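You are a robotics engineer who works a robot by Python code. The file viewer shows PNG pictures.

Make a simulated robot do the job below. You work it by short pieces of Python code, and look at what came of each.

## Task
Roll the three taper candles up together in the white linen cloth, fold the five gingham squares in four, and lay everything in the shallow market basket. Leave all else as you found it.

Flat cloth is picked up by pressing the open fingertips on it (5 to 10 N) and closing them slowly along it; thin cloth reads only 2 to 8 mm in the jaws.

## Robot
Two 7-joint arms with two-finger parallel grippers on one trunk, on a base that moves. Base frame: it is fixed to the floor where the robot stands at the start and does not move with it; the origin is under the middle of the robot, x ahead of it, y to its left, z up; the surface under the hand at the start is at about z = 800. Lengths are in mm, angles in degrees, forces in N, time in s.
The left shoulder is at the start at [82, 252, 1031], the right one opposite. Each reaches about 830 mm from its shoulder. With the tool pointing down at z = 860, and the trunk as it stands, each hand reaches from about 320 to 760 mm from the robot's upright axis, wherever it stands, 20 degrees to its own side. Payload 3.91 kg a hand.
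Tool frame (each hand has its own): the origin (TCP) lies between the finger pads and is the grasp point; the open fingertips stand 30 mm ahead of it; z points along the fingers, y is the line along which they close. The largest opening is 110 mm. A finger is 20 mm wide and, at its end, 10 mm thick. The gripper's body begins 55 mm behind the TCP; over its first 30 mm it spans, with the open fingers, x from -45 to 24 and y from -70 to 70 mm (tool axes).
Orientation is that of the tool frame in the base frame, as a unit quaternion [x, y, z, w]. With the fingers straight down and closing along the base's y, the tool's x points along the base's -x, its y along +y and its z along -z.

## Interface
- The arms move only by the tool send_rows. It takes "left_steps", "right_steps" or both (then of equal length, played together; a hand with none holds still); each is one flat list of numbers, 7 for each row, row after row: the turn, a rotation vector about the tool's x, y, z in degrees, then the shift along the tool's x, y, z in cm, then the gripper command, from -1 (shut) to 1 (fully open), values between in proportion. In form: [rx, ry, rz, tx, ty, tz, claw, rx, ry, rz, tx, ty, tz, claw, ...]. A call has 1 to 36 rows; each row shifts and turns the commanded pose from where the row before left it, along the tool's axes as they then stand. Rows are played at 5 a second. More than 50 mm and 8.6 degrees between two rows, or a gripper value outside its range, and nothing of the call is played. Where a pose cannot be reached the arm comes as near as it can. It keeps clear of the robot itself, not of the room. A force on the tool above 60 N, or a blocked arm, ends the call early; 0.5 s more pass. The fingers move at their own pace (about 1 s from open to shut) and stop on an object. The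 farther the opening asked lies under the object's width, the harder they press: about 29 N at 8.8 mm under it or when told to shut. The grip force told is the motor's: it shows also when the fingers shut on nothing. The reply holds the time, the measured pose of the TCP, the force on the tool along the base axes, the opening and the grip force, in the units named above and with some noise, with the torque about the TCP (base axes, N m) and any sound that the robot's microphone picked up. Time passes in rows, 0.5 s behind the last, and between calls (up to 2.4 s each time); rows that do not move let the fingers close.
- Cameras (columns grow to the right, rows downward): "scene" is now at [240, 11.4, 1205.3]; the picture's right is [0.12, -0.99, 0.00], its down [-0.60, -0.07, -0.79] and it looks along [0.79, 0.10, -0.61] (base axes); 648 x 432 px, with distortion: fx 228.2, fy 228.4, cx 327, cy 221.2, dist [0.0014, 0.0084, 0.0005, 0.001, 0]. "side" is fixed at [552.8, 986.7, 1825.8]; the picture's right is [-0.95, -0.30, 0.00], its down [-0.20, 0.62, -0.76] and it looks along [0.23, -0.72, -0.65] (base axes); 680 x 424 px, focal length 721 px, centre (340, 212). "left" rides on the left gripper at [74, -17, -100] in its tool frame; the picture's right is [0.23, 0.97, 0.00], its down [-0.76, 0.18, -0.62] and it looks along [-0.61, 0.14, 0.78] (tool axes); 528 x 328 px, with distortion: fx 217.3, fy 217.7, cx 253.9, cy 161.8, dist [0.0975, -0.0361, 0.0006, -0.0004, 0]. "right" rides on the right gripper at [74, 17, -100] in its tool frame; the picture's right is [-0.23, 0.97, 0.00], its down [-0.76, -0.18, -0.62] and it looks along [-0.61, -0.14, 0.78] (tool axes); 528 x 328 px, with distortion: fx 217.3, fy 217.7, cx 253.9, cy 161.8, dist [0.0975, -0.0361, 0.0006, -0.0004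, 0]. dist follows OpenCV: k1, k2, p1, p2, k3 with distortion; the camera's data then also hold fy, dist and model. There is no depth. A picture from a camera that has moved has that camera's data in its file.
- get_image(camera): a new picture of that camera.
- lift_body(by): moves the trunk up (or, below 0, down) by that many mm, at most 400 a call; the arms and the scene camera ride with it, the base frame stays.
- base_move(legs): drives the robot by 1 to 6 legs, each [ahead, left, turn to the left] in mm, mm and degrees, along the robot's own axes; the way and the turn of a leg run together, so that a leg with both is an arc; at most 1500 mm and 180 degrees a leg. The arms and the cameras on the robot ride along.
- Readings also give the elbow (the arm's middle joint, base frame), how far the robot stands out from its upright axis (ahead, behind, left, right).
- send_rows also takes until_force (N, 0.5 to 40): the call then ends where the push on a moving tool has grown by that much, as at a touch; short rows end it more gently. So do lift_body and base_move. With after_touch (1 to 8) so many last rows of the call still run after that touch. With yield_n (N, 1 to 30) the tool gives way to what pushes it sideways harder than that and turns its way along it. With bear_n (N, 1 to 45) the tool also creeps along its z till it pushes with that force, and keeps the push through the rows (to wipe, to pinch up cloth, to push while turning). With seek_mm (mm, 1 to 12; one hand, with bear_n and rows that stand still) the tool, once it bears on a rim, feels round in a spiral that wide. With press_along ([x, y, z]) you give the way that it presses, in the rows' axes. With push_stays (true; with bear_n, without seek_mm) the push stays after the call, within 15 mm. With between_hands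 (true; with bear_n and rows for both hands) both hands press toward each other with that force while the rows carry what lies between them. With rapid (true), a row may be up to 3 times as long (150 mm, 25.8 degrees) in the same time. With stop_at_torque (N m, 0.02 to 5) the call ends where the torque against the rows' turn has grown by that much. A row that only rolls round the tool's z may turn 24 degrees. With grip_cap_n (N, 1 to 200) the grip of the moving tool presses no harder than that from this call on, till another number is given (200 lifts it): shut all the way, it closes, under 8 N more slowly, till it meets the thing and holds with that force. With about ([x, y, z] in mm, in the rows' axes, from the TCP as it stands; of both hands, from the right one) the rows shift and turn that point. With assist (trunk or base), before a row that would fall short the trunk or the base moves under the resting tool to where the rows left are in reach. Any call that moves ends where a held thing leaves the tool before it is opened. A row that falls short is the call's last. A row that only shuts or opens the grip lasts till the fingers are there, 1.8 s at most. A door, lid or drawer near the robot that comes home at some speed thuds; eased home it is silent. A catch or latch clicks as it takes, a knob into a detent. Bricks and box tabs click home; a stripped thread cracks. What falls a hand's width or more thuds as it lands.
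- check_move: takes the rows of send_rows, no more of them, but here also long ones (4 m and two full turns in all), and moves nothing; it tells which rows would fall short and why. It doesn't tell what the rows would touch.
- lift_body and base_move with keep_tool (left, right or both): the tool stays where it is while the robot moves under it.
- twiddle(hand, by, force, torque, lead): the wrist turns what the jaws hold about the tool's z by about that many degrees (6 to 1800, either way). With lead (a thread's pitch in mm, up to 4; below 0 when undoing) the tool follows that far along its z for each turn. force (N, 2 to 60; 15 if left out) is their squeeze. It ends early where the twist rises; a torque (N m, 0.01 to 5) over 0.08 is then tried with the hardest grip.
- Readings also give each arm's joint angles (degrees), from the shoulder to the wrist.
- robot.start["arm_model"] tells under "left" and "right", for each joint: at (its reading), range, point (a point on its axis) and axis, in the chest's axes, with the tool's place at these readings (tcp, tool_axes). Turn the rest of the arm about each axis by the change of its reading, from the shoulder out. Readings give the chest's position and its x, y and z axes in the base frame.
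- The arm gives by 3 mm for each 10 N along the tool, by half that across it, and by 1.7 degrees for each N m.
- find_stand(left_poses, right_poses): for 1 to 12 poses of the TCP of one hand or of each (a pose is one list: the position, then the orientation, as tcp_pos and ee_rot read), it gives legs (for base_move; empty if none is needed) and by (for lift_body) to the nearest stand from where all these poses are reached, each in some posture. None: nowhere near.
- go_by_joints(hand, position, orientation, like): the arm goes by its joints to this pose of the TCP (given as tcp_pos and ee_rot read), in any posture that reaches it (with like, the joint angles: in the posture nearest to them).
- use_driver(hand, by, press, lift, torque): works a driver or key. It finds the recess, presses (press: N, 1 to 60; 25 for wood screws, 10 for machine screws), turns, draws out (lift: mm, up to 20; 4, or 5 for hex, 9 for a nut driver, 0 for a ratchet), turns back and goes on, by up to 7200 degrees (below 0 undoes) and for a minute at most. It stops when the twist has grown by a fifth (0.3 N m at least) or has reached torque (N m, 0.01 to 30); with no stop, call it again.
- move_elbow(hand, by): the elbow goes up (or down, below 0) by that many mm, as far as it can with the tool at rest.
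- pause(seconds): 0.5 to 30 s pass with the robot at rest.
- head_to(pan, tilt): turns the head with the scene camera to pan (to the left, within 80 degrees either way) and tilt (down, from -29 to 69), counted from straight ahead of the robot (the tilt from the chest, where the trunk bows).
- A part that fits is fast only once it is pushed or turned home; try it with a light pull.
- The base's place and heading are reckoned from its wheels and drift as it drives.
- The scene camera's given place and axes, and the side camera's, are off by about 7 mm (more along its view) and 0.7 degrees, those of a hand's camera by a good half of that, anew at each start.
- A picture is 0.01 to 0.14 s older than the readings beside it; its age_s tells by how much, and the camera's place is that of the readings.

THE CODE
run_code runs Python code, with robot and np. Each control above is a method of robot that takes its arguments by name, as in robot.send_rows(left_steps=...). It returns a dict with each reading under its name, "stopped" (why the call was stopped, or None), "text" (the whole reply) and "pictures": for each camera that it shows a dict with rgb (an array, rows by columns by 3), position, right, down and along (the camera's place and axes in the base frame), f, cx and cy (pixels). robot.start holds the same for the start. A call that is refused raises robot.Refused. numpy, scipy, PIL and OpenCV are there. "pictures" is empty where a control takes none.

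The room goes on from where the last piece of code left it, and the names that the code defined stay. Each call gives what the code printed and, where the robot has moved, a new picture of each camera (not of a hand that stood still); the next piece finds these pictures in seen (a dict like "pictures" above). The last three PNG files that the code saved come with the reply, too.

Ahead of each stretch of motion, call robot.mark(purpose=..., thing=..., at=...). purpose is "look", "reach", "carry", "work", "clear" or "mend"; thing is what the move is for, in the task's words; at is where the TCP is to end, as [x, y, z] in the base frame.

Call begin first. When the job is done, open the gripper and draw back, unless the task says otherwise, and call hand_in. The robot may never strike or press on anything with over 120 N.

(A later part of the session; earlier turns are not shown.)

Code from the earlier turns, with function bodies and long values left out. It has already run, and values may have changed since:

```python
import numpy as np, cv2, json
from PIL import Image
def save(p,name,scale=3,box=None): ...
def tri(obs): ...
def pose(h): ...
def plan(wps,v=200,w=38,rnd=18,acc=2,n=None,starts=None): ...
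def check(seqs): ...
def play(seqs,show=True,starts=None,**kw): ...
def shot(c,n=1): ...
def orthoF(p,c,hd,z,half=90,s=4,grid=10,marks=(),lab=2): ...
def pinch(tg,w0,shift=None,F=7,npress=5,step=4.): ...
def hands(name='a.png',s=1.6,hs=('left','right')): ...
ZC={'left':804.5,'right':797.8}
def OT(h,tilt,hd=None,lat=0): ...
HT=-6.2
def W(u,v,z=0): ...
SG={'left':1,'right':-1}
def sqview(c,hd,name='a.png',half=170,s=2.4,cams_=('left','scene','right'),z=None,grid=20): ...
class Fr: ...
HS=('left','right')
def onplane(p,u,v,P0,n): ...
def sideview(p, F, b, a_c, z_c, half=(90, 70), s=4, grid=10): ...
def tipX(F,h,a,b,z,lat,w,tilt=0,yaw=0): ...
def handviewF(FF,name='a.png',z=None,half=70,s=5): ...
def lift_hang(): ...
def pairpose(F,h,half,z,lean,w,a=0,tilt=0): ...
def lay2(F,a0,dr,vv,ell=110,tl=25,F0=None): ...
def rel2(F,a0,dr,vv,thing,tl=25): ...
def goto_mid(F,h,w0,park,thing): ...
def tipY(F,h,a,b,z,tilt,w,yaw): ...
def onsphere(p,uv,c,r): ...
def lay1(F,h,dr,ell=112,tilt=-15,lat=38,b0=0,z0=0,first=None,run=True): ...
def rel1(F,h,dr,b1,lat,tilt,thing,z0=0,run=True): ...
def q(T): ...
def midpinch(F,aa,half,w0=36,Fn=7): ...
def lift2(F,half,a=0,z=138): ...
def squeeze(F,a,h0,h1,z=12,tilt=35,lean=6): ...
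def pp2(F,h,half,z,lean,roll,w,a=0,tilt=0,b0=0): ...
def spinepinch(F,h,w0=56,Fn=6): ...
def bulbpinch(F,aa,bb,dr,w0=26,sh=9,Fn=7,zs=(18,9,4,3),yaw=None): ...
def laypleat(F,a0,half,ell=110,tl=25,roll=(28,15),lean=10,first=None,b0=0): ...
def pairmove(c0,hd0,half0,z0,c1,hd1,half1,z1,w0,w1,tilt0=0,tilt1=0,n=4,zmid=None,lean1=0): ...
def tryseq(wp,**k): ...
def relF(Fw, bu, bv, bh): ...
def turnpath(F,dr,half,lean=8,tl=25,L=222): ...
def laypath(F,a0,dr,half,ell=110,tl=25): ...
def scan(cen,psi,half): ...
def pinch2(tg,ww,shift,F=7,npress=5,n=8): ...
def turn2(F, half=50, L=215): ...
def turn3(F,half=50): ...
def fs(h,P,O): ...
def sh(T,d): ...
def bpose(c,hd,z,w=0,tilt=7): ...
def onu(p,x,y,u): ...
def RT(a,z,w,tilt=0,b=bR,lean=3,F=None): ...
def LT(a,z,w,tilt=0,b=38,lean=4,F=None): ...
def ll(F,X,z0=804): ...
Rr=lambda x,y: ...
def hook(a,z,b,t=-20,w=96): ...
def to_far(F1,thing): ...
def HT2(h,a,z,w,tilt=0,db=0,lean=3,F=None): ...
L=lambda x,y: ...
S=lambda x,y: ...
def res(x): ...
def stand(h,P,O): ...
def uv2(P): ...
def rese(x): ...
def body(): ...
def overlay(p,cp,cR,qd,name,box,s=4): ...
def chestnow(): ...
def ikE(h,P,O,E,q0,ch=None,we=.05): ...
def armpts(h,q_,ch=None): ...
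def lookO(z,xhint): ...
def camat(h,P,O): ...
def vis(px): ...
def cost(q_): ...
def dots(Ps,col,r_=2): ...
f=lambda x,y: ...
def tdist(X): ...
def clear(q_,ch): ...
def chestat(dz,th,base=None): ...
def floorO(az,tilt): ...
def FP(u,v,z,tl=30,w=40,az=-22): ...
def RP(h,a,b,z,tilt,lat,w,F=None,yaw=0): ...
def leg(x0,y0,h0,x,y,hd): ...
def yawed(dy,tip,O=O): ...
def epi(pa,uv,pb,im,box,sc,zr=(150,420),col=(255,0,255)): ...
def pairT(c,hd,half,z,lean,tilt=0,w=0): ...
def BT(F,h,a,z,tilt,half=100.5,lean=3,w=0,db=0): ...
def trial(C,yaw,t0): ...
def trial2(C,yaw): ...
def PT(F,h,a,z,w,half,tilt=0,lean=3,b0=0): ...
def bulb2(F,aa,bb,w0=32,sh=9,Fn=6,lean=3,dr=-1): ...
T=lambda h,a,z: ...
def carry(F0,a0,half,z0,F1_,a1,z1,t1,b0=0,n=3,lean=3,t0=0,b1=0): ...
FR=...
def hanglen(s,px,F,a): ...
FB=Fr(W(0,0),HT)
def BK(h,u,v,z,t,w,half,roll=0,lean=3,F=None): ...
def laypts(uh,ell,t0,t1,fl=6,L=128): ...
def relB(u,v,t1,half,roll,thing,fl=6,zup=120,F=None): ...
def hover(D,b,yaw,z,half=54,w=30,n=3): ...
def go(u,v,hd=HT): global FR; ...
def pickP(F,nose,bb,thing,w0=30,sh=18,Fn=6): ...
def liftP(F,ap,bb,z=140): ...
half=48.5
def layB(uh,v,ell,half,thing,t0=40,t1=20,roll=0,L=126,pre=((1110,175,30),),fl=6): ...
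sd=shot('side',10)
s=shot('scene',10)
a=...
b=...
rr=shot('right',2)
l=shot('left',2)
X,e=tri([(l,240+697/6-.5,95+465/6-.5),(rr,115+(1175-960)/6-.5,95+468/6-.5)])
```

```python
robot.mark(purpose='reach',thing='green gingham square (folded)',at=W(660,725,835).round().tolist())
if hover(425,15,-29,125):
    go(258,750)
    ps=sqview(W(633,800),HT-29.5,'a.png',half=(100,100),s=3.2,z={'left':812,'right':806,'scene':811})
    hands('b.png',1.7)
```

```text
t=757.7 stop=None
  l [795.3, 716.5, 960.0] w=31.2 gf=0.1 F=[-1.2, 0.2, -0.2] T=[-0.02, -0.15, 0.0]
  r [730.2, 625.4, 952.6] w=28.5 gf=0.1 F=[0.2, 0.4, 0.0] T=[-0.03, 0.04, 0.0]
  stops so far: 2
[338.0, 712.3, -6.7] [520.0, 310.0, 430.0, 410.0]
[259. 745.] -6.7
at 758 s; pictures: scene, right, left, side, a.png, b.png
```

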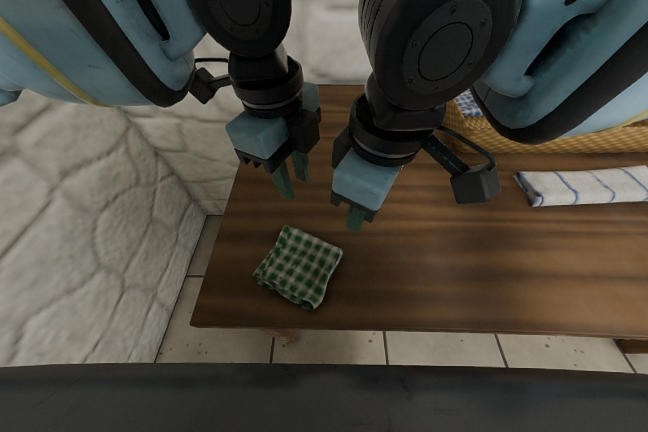

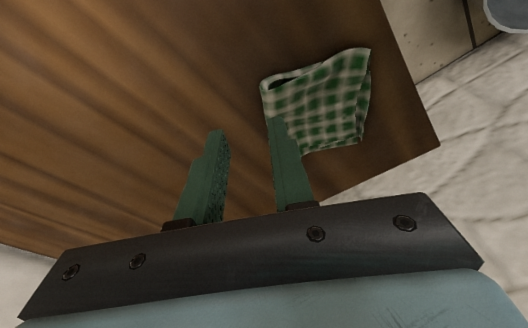

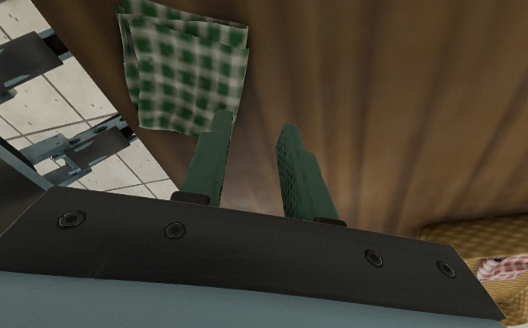

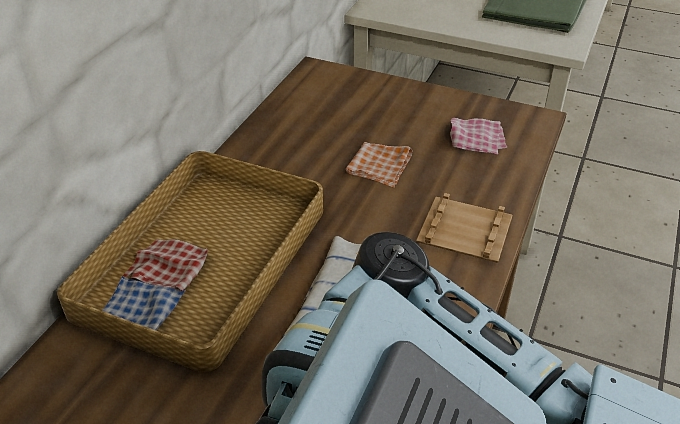

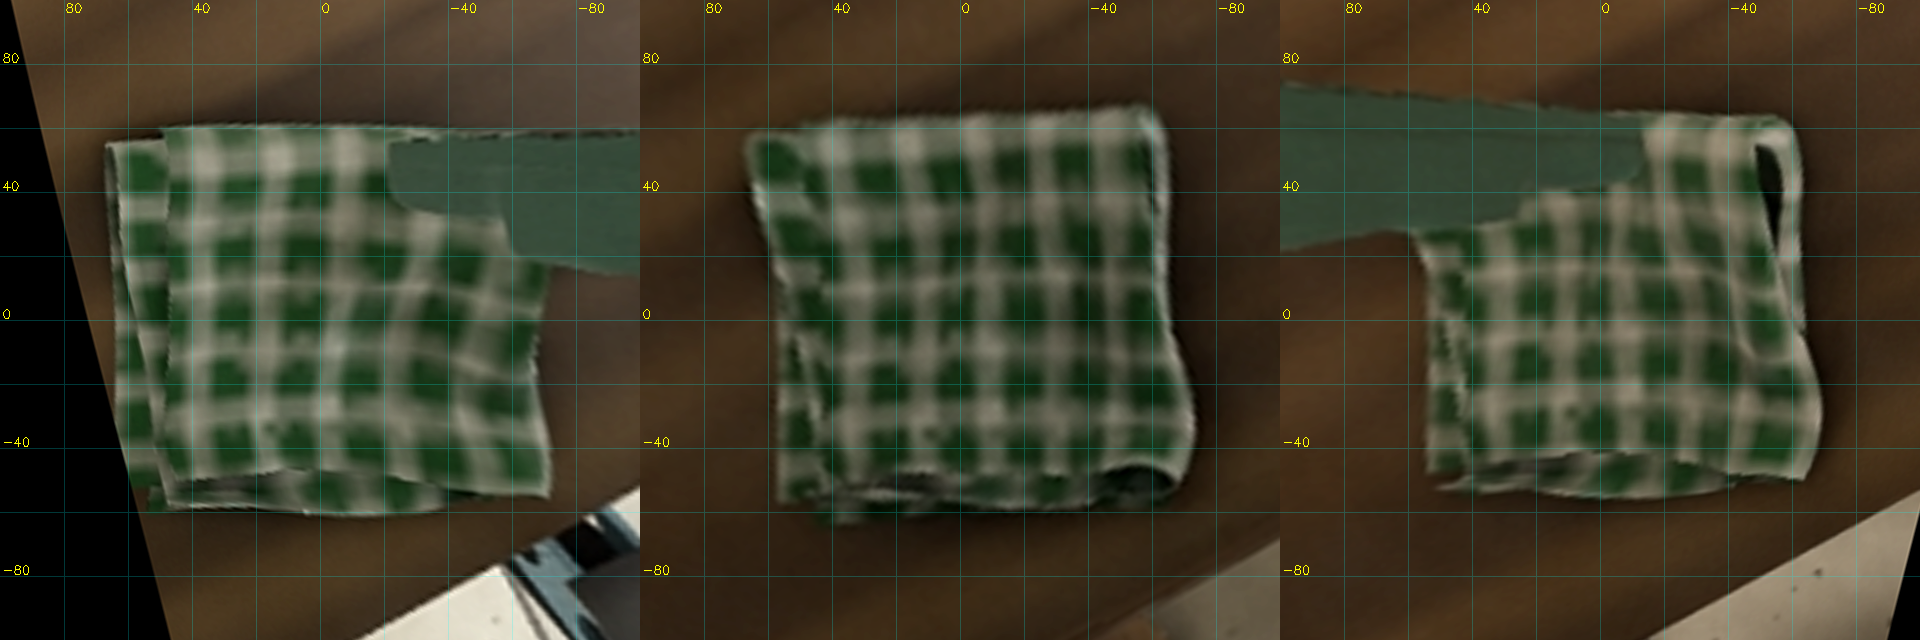

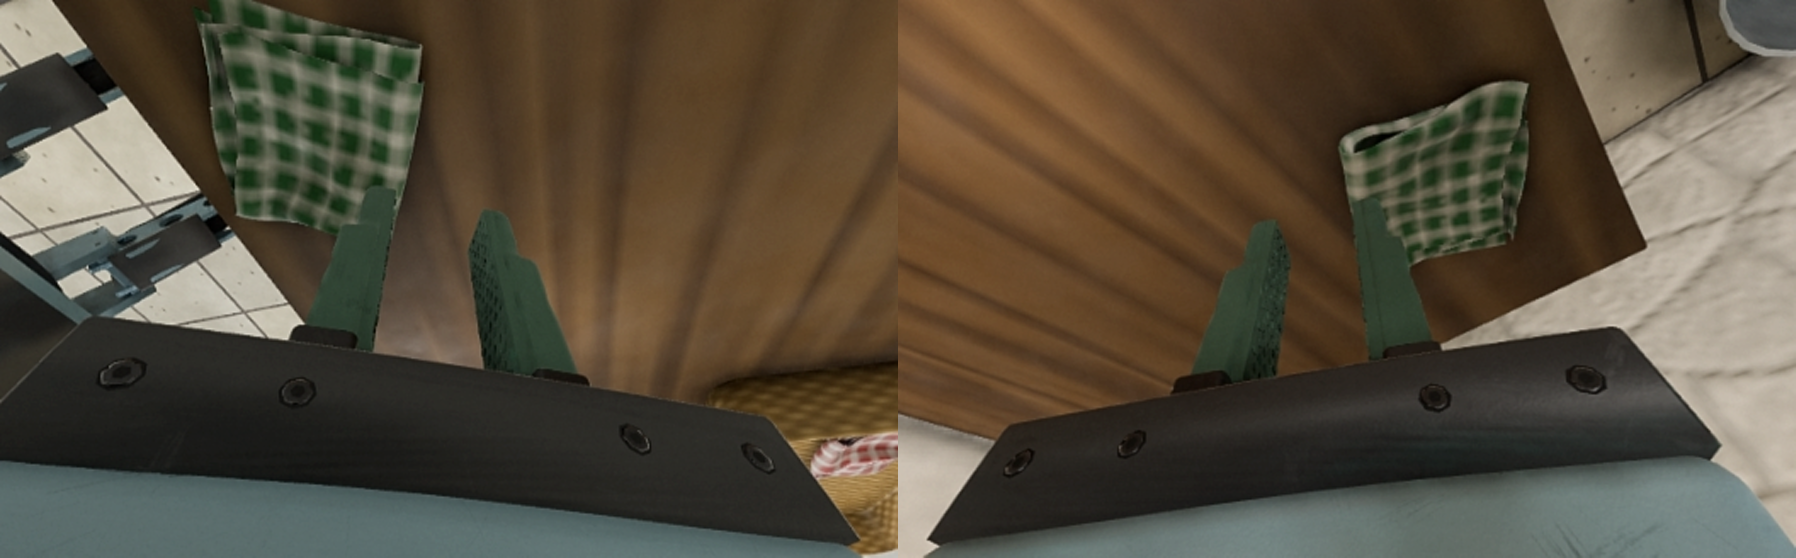

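```python
def pickP(F,nose,bb,thing,w0=30,sh=16,Fn=6,lean=3):
    aa={h:nose[h]+3-w0/2 for h in HS}
    T=lambda h,z: pp2(F,h,0,z,lean,0,w0,a=aa[h],b0=bb[h])
    robot.mark(purpose='reach',thing=thing,at=T('right',5)[0].round().tolist())
    sq=plan({h:[T(h,45),T(h,18),T(h,5)] for h in HS},v=[150,90,45]); c=check(sq)
    if 'every row' not in c: print(c); return None
    play(sq,show=False)
    pinch({h:T(h,5)[:2] for h in HS},w0,shift={h:-F.eu*sh for h in HS},F=Fn,npress=5)
    return {h:aa[h]-sh for h in HS}
def liftP(F,ap,bb,z=140,lean=3,ease=2):
    am=(ap['left']+ap['right'])/2
    T=lambda h,a,z: pp2(F,h,0,z,lean,0,0,a=a,b0=bb[h]-SG[h]*ease)
    sq=plan({h:[T(h,ap[h]-2,22),T(h,am-12,70),T(h,am-28,z)] for h in HS},v=[40,80,100]); c=check(sq)
    if 'every row' not in c: print(c); return None
    play(sq); return am-28
FP_=Fr(W(633,800),HT-29.5); bb={'left':45,'right':-51}
ap=pickP(FP_,{'left':60,'right':64},bb,'green gingham square (folded)',lean=5)
hands('a.png',1.7)
```

```text
t=762.8 stop=None
  l [770.3, 743.5, 836.9] w=8.6 gf=14.3 F=[-0.2, -1.8, 5.8] T=[-0.02, -0.13, -0.02]
  r [715.6, 661.7, 828.4] w=4.6 gf=5.3 F=[2.2, -0.1, 7.6] T=[0.03, 0.01, -0.02]
  left_mean force: [-0.45, -2.07, 6.08]
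  right_mean force: [2.11, 0.3, 5.24]
  left joints allow a turn about the tool's z of: [130.0, -200.0]
  right joints allow a turn about the tool's z of: [130.0, -210.0]
  stops so far: 2
at 763 s; pictures: scene, right, left, side, a.png
```

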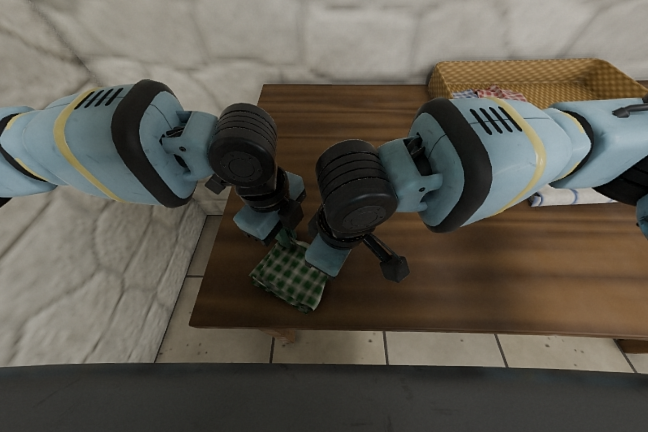

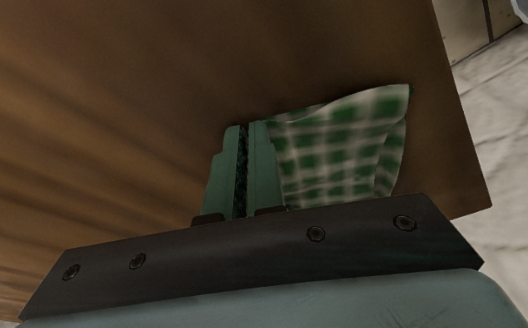

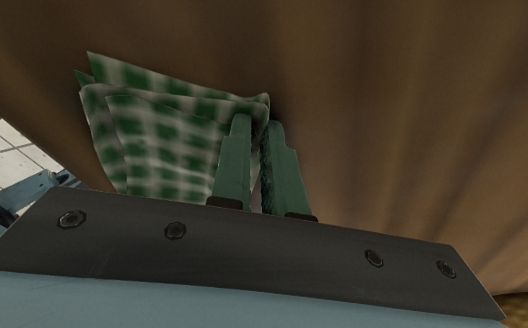

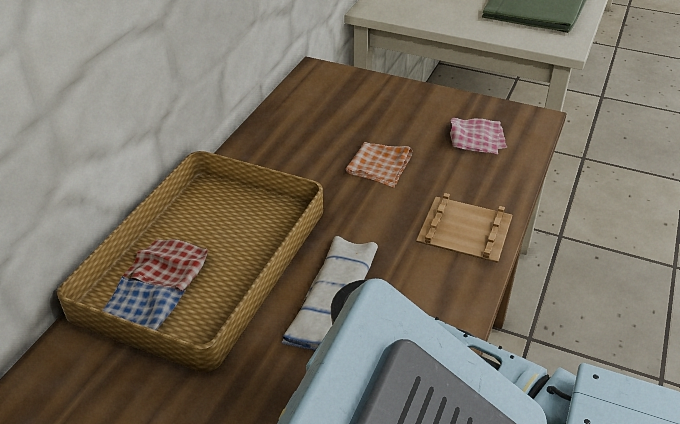

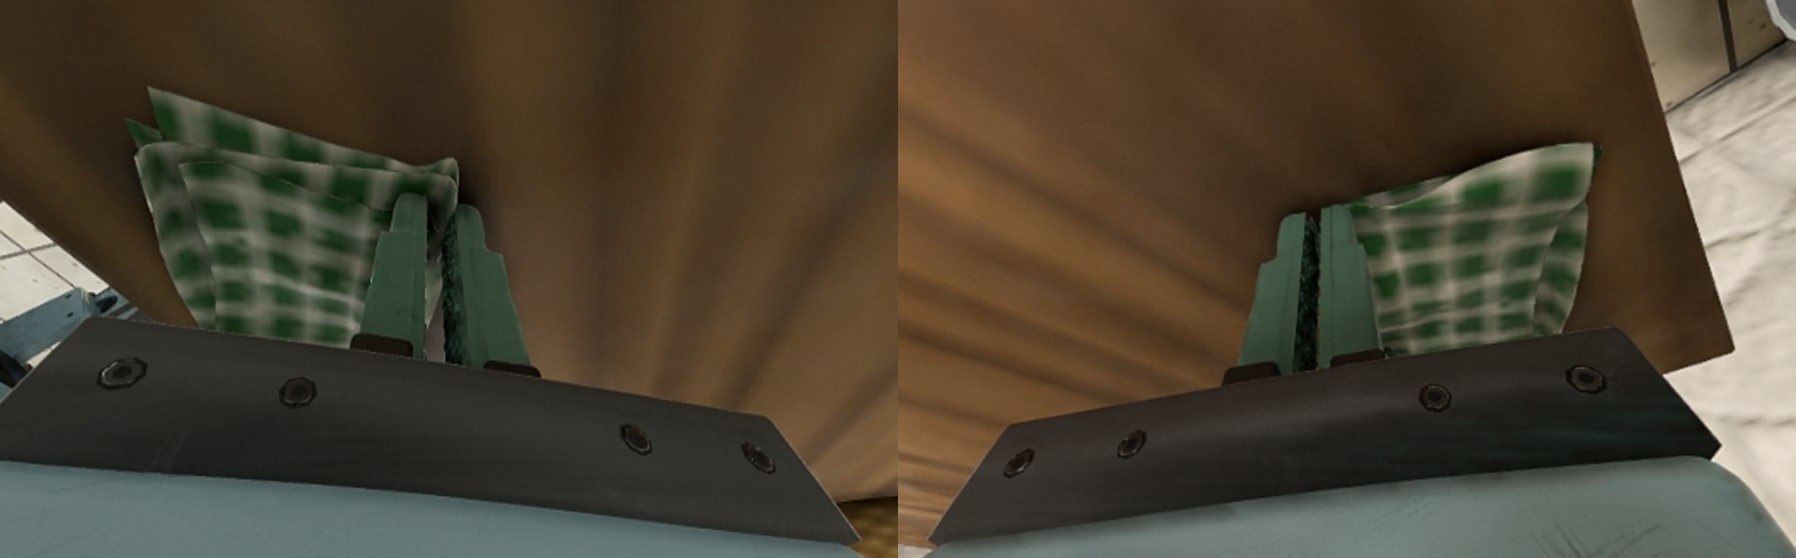

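```python
robot.mark(purpose='carry',thing='green gingham square (folded), into the basket',at=W(1085,100,850).round().tolist())
am=liftP(FP_,ap,bb,lean=6,ease=1.5)
hands('a.png',1.7)
```

```text
t=765.5 stop=None
  l [747.9, 762.4, 971.2] w=2.9 gf=29.2 F=[-0.8, -0.3, -0.6] T=[0.02, -0.11, -0.01]
  r [689.6, 682.0, 964.8] w=3.7 gf=2.9 F=[0.0, 0.5, 0.0] T=[-0.04, 0.01, -0.01]
  left joints allow a turn about the tool's z of: [140.0, -220.0]
  right joints allow a turn about the tool's z of: [130.0, -220.0]
  stops so far: 2
at 766 s; pictures: scene, right, left, side, a.png
```

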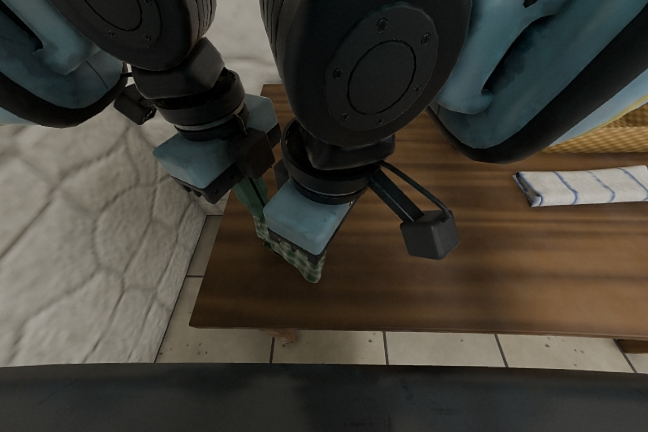

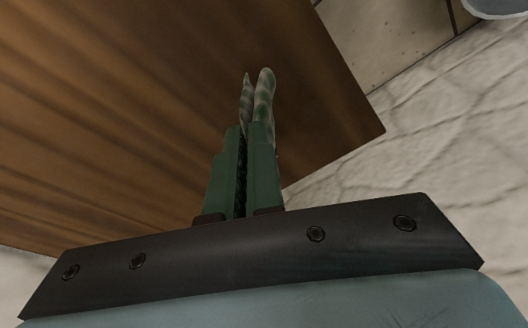

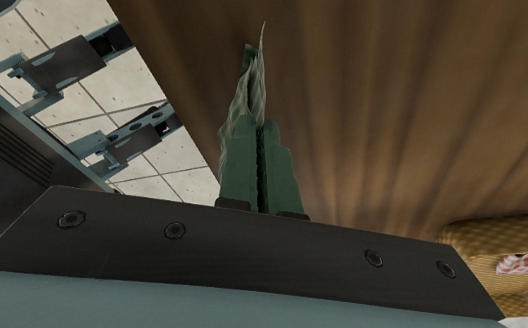

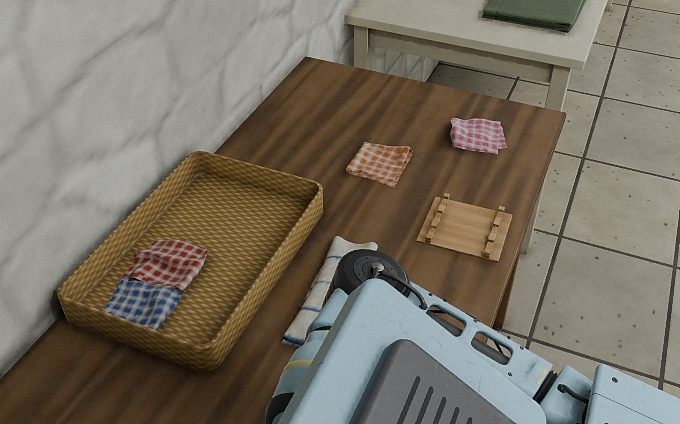

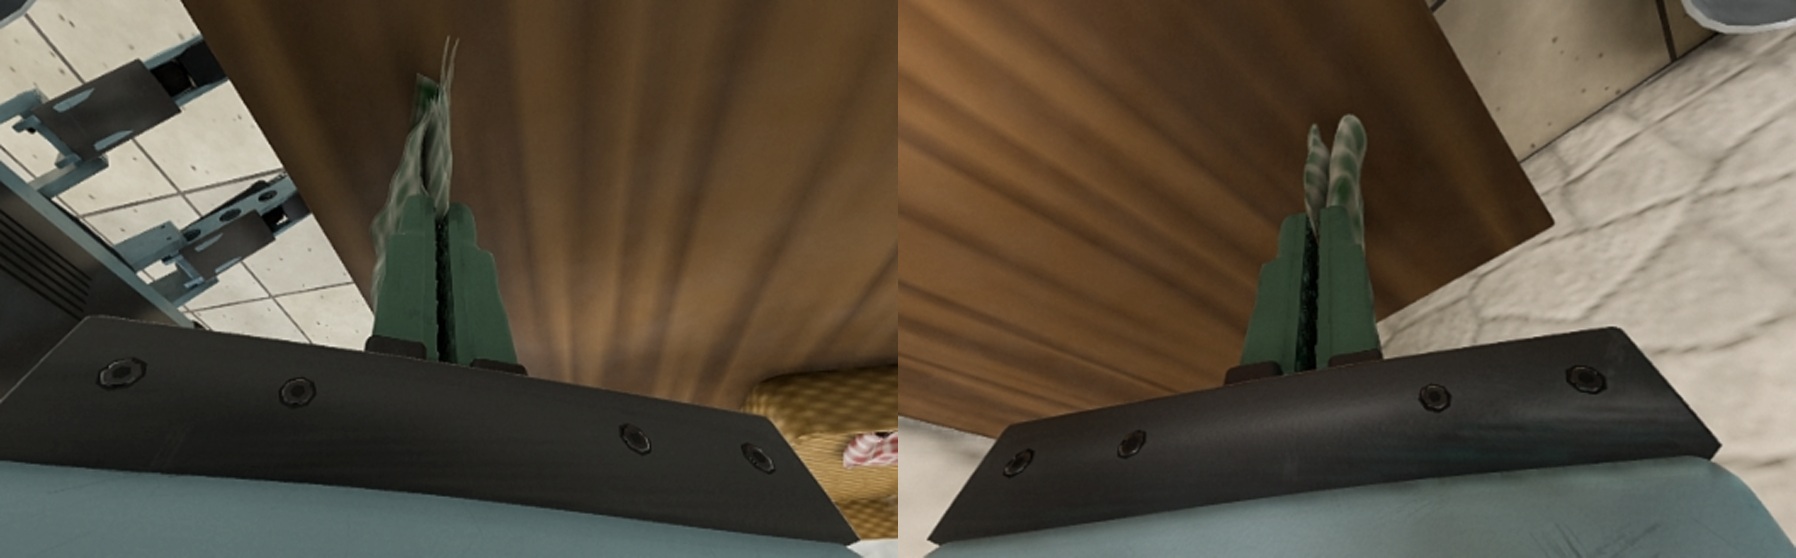

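```python
half=46.5
sq=plan(carry(FP_,am,half,140,FR,560,215,14,b0=-3,lean=6),v=140,w=30,rnd=35); c=check(sq); print(len(sq['left']),c)
if 'every row' in c:
    r=play(sq); go(408,146)
    ps={k:shot(k,2) for k in('left','scene','right')}
    Image.fromarray(np.hstack([orthoF(ps[k],W(1090,150),HT,zz,(190,210),1.5,20,lab=2) for k,zz in(('left',812),('scene',811),('right',806))])).save('a.png')
```

```text
10 every row is in reach
t=768.8 stop=None
  l [893.6, 697.3, 1049.1] w=2.9 gf=28.7 F=[-1.1, -0.1, -0.1] T=[0.02, -0.14, -0.02]
  r [880.9, 599.3, 1043.2] w=3.5 gf=3.3 F=[-0.1, 0.3, -0.1] T=[-0.02, -0.01, -0.02]
  left joints allow a turn about the tool's z of: [150.0, -190.0]
  right joints allow a turn about the tool's z of: [190.0, -150.0]
  stops so far: 2
t=774.5 stop=None
  l [983.1, 117.2, 1049.3] w=2.9 gf=29.6 F=[-0.9, 0.0, -0.1] T=[0.02, -0.09, -0.02]
  r [971.8, 19.0, 1043.2] w=3.5 gf=2.8 F=[0.2, 0.2, -0.4] T=[0.0, 0.03, -0.01]
  stops so far: 2
[435.6, 117.9, -5.5] [600.0, 310.0, 410.0, 410.0]
[420. 164.] -5.5
at 775 s; pictures: scene, right, left, side, a.png
```

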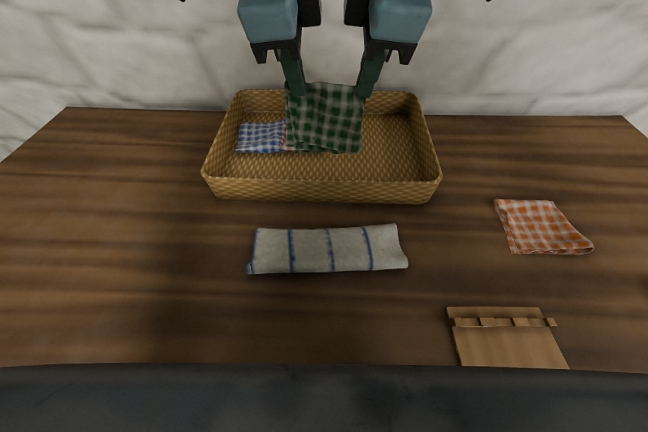

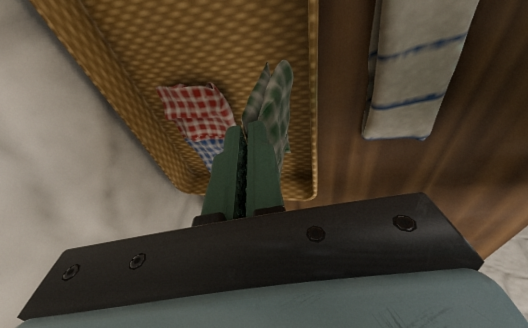

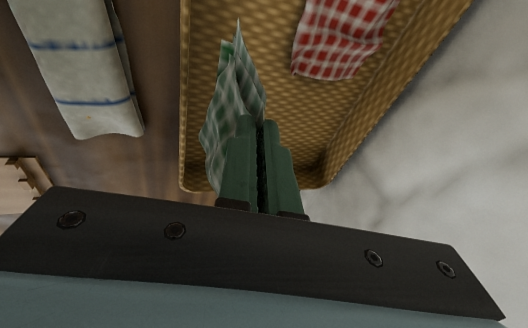

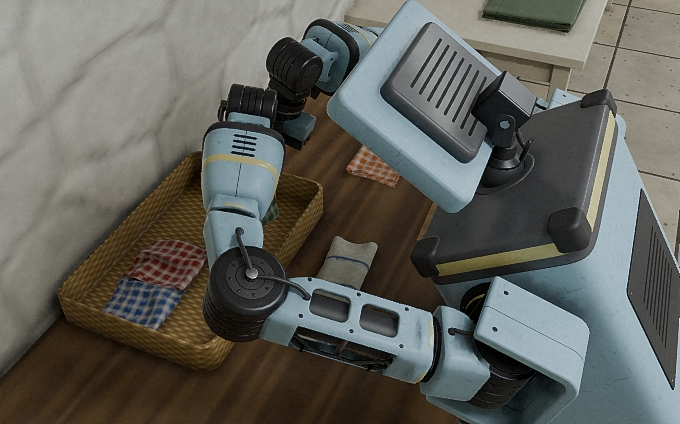

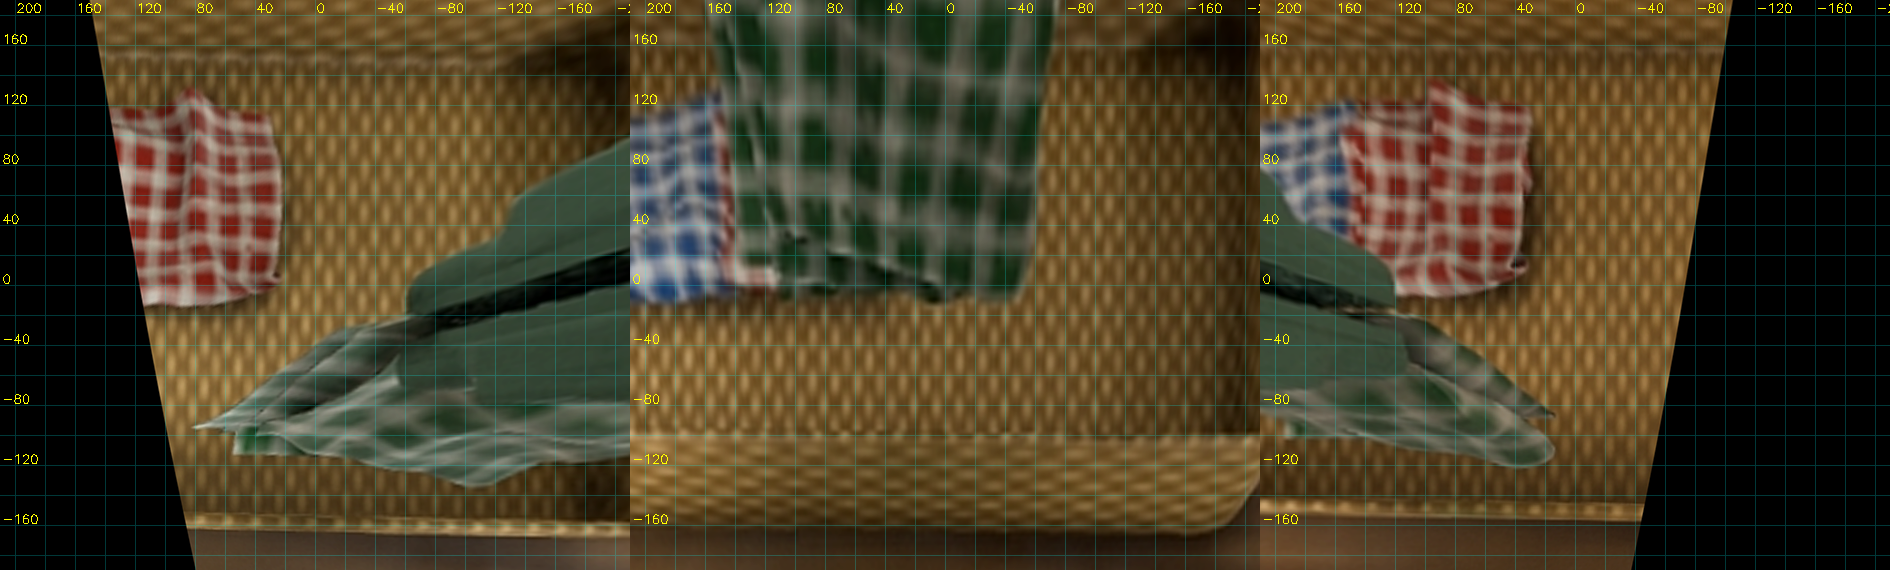

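```python
s=ps['scene']
for px in[(287,146),(297,153),(330,150),(359,153)]: print(hanglen(s,px,FR,550),hanglen(s,px,FR,562))
X,e=tri([(s,287,147),(ps['left'],238,17)]); print(ll(FR,X,803),e)
X,e=tri([(s,359,153),(ps['right'],287,61)]); print(ll(FR,X,800),e)
for h in HS: P,O=pose(h); print(ll(FR,P+O[:,2]*30,ZC[h]))
save(s,'s.png',8,(260,60,400,170))
```

```text
[550.   78.8 119.6] [562.   81.5 109.8]
[550.   62.2 103.3] [562.   64.3  92.9]
[ 5.500e+02 -5.000e-01  1.106e+02] [562.   -0.6 100.5]
[550.  -55.6 103.7] [562.  -57.6  93.3]
[554.4  81.9 111.5] [1.829396745710857, 1.8293967457108187]
[533.9 -51.8 120.7] [1.2733089156962867, 1.2733089156963027]
[552.4  48.7 215.8]
[550.7 -43.8 216.4]
at 775 s; pictures: s.png
```

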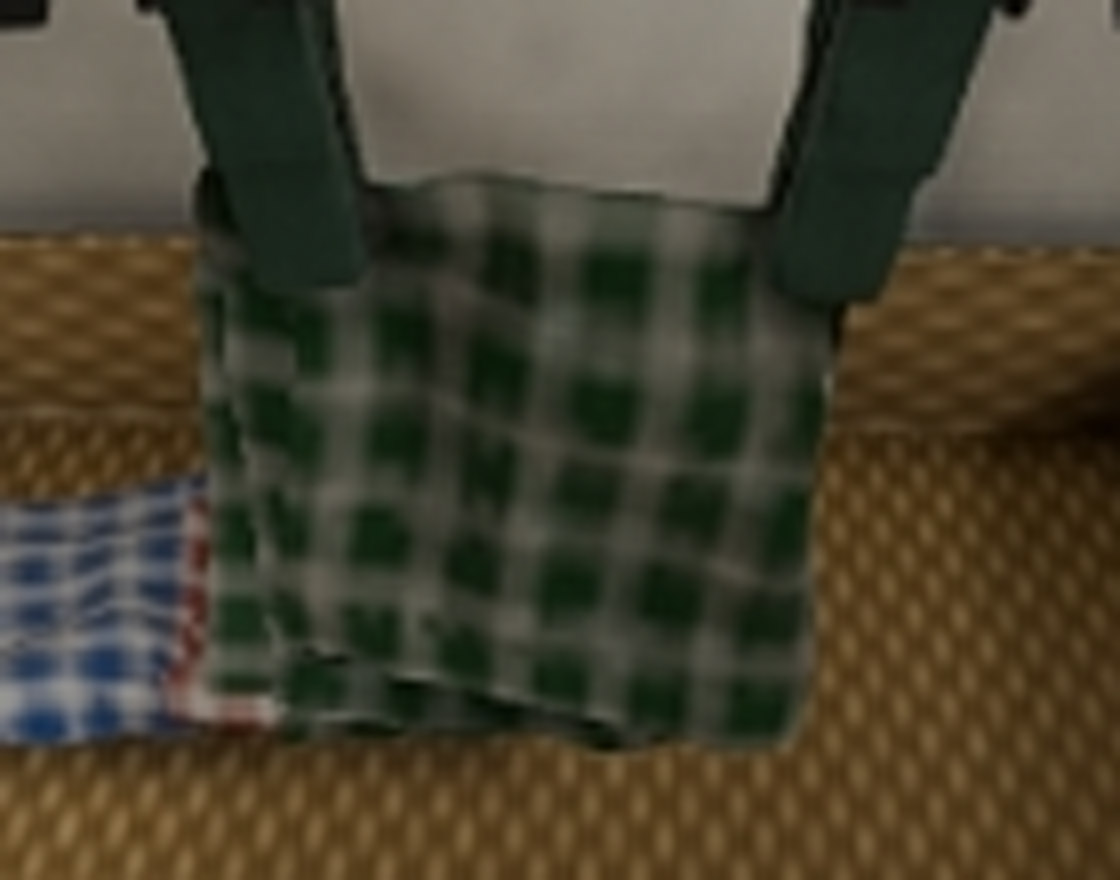

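```python
LEAN=6
def BK(h,u,v,z,t,w,half,roll=0,lean=None,F=None):
    F=F or FB; lean=LEAN if lean is None else lean; O=OT(h,t,F.hd,lat=-lean*SG[h]+roll); return (F.P(u,v+half*SG[h],ZC[h]+z)-O[:,2]*30,O,w)
r=layB(1216,139,103,half,'green gingham square (folded)',t0=38,t1=24,fl=10,L=130)
hands('a.png',1.7)
```

```text
t=780.7 stop=None
  l [1087.9, 71.2, 854.4] w=2.9 gf=29.6 F=[-0.6, 0.0, 0.4] T=[-0.02, -0.14, -0.01]
  r [1077.1, -27.4, 847.1] w=2.4 gf=29.3 F=[0.0, 0.1, -0.1] T=[0.01, -0.01, -0.02]
  left joints allow a turn about the tool's z of: [140.0, -240.0]
  right joints allow a turn about the tool's z of: [250.0, -140.0]
  stops so far: 2
at 781 s; pictures: scene, right, left, side, a.png
```

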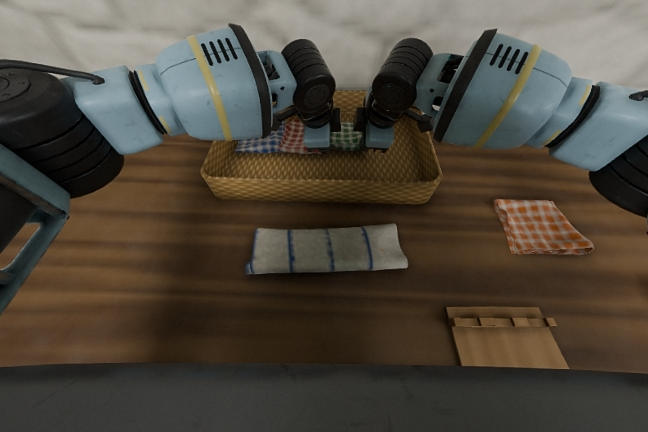

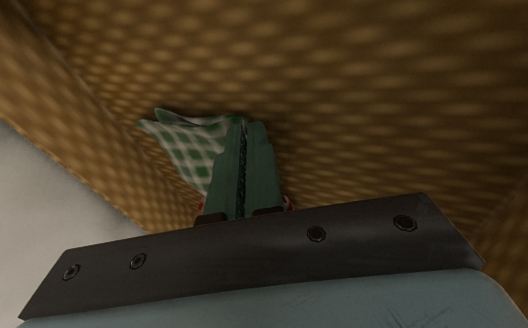

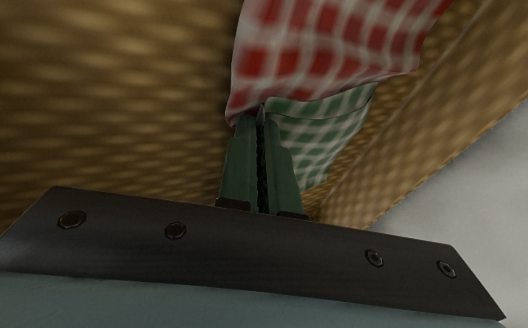

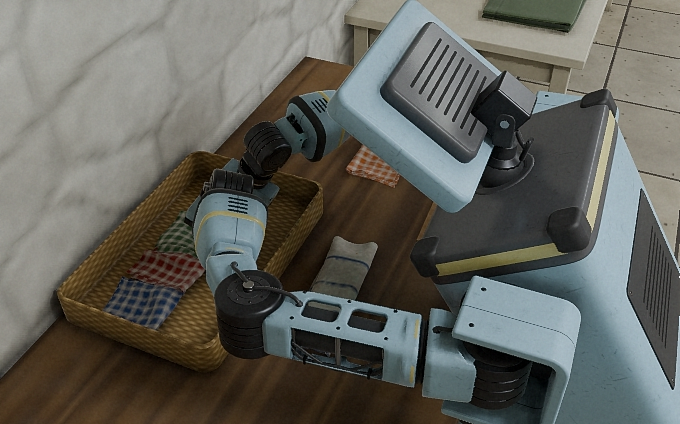

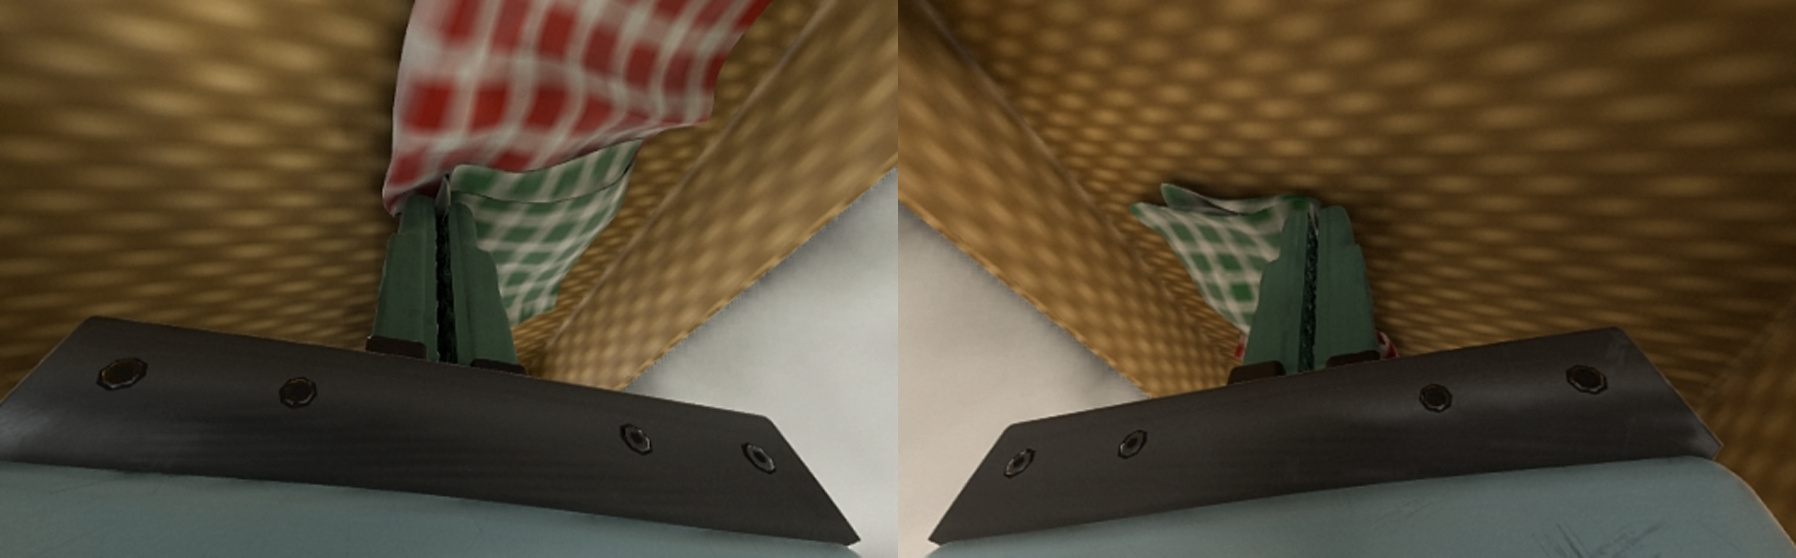

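```python
r=relB(1086,139,24,half,0,'green gingham square',fl=12,zup=114)
ps=sqview(W(1140,190),HT,'a.png',half=(110,140),s=2.3,z={'left':816,'right':810,'scene':815})
hands('b.png',1.8)
```

```text
t=782.6 stop=None
  l [1072.3, 74.6, 958.1] w=28.3 gf=0.1 F=[-1.0, -0.4, -0.2] T=[0.04, -0.13, 0.03]
  r [1061.4, -25.7, 951.3] w=31.0 gf=0.0 F=[0.2, 0.0, -0.2] T=[0.03, 0.02, 0.0]
  left joints allow a turn about the tool's z of: [140.0, -200.0]
  right joints allow a turn about the tool's z of: [230.0, -140.0]
  stops so far: 2
at 783 s; pictures: scene, right, left, side, a.png, b.png
```

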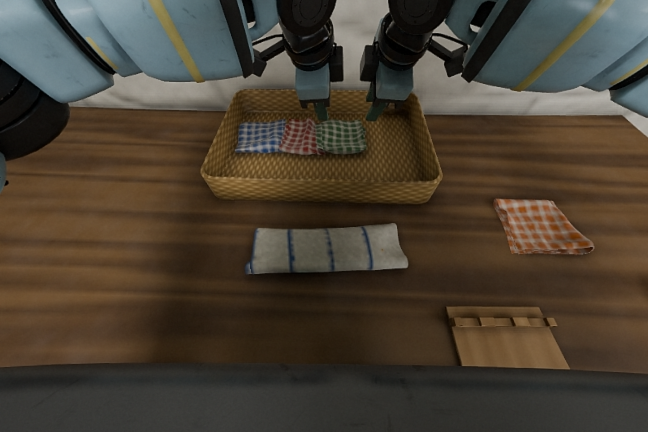

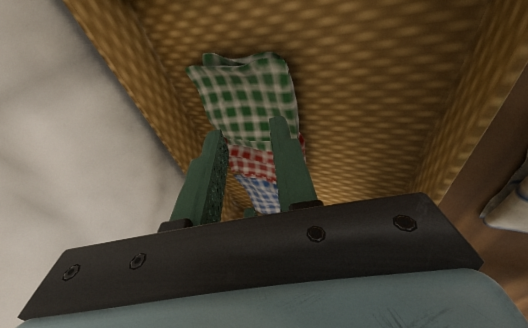

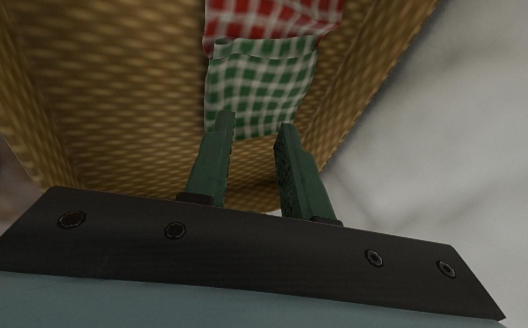

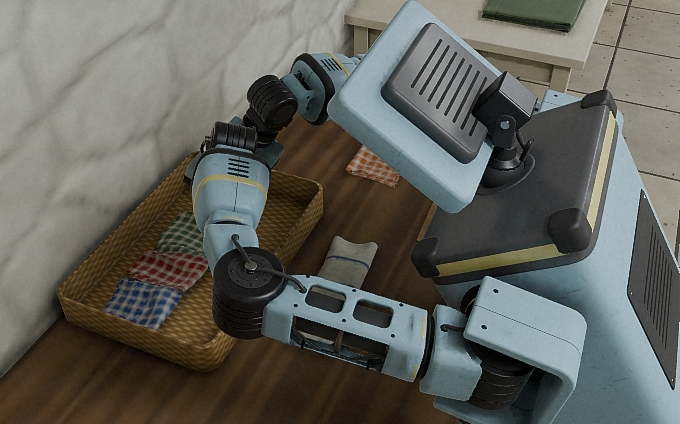

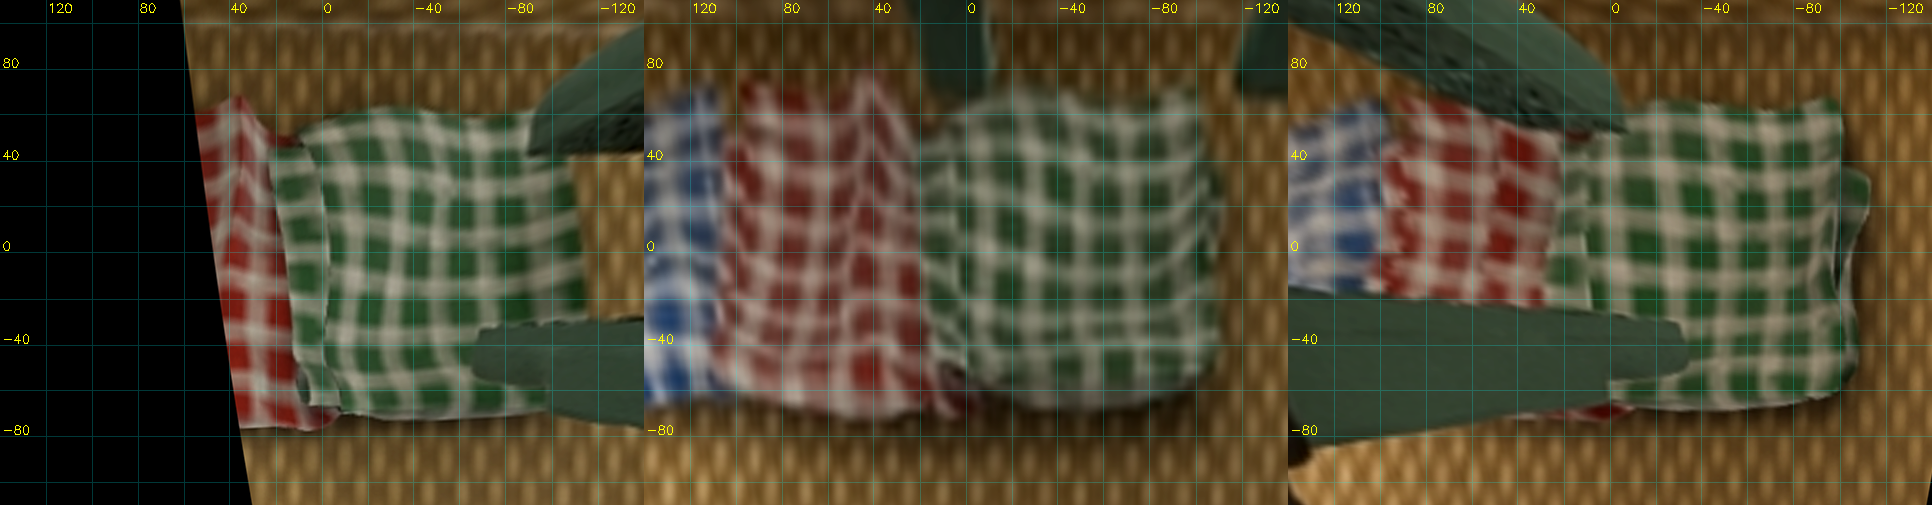

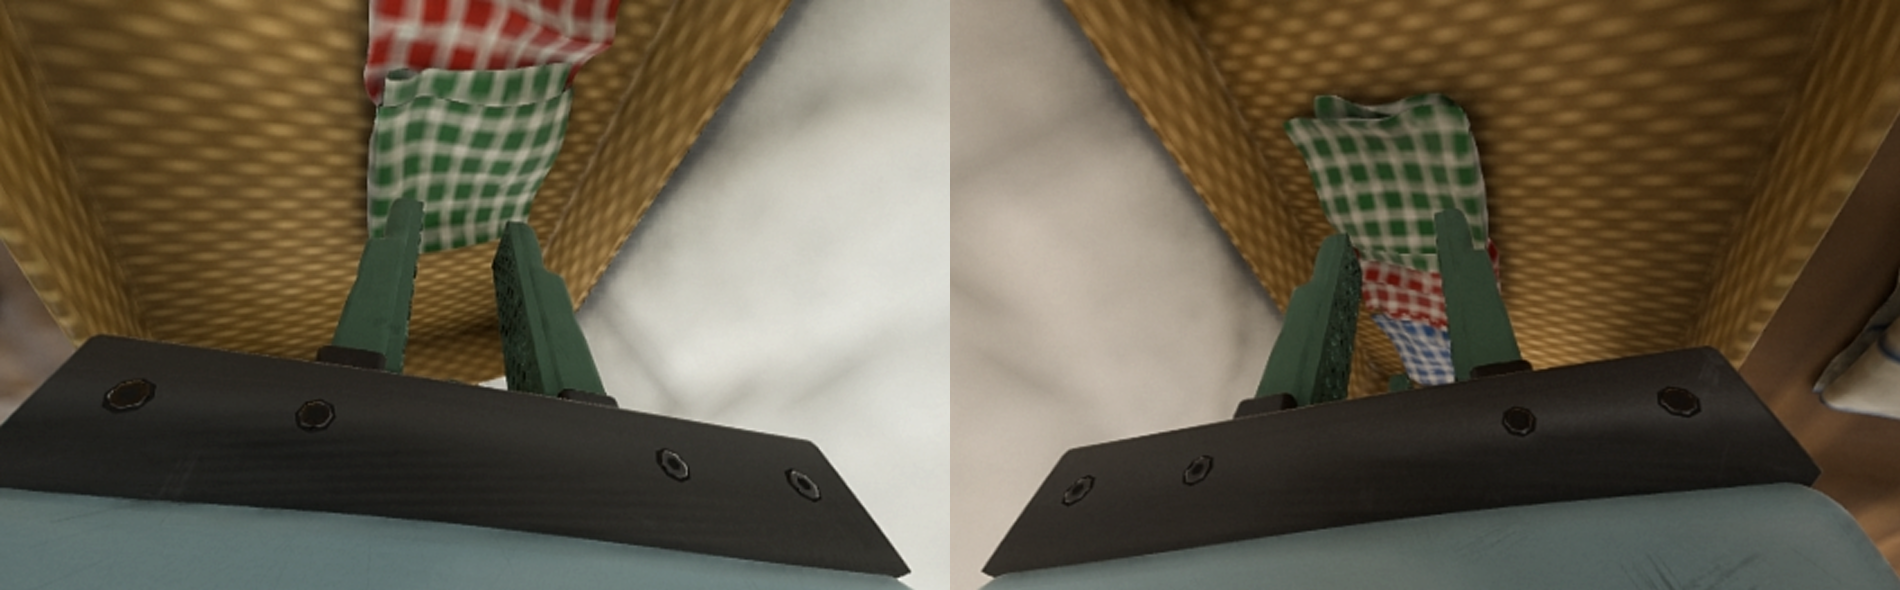

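```python
robot.mark(purpose='reach',thing='orange gingham square (folded)',at=W(930,-280,835).round().tolist())
if hover(520,0,0,130):
    go(410,-215)
    ps=sqview(W(880,-230),HT,'a.png',half=(100,100),s=3.2,z={'left':812,'right':806,'scene':811})
    hands('b.png',1.7)
```

```text
t=788.1 stop=None
  l [905.0, -258.0, 964.5] w=28.3 gf=0.0 F=[-0.7, 0.0, -0.2] T=[0.0, -0.1, 0.0]
  r [892.3, -368.7, 958.5] w=31.0 gf=0.1 F=[0.2, 0.0, 0.0] T=[0.01, 0.03, 0.0]
  stops so far: 2
[376.3, -252.0, -6.5] [580.0, 310.0, 410.0, 410.0]
[ 401. -210.] -6.5
at 788 s; pictures: scene, right, left, side, a.png, b.png
```

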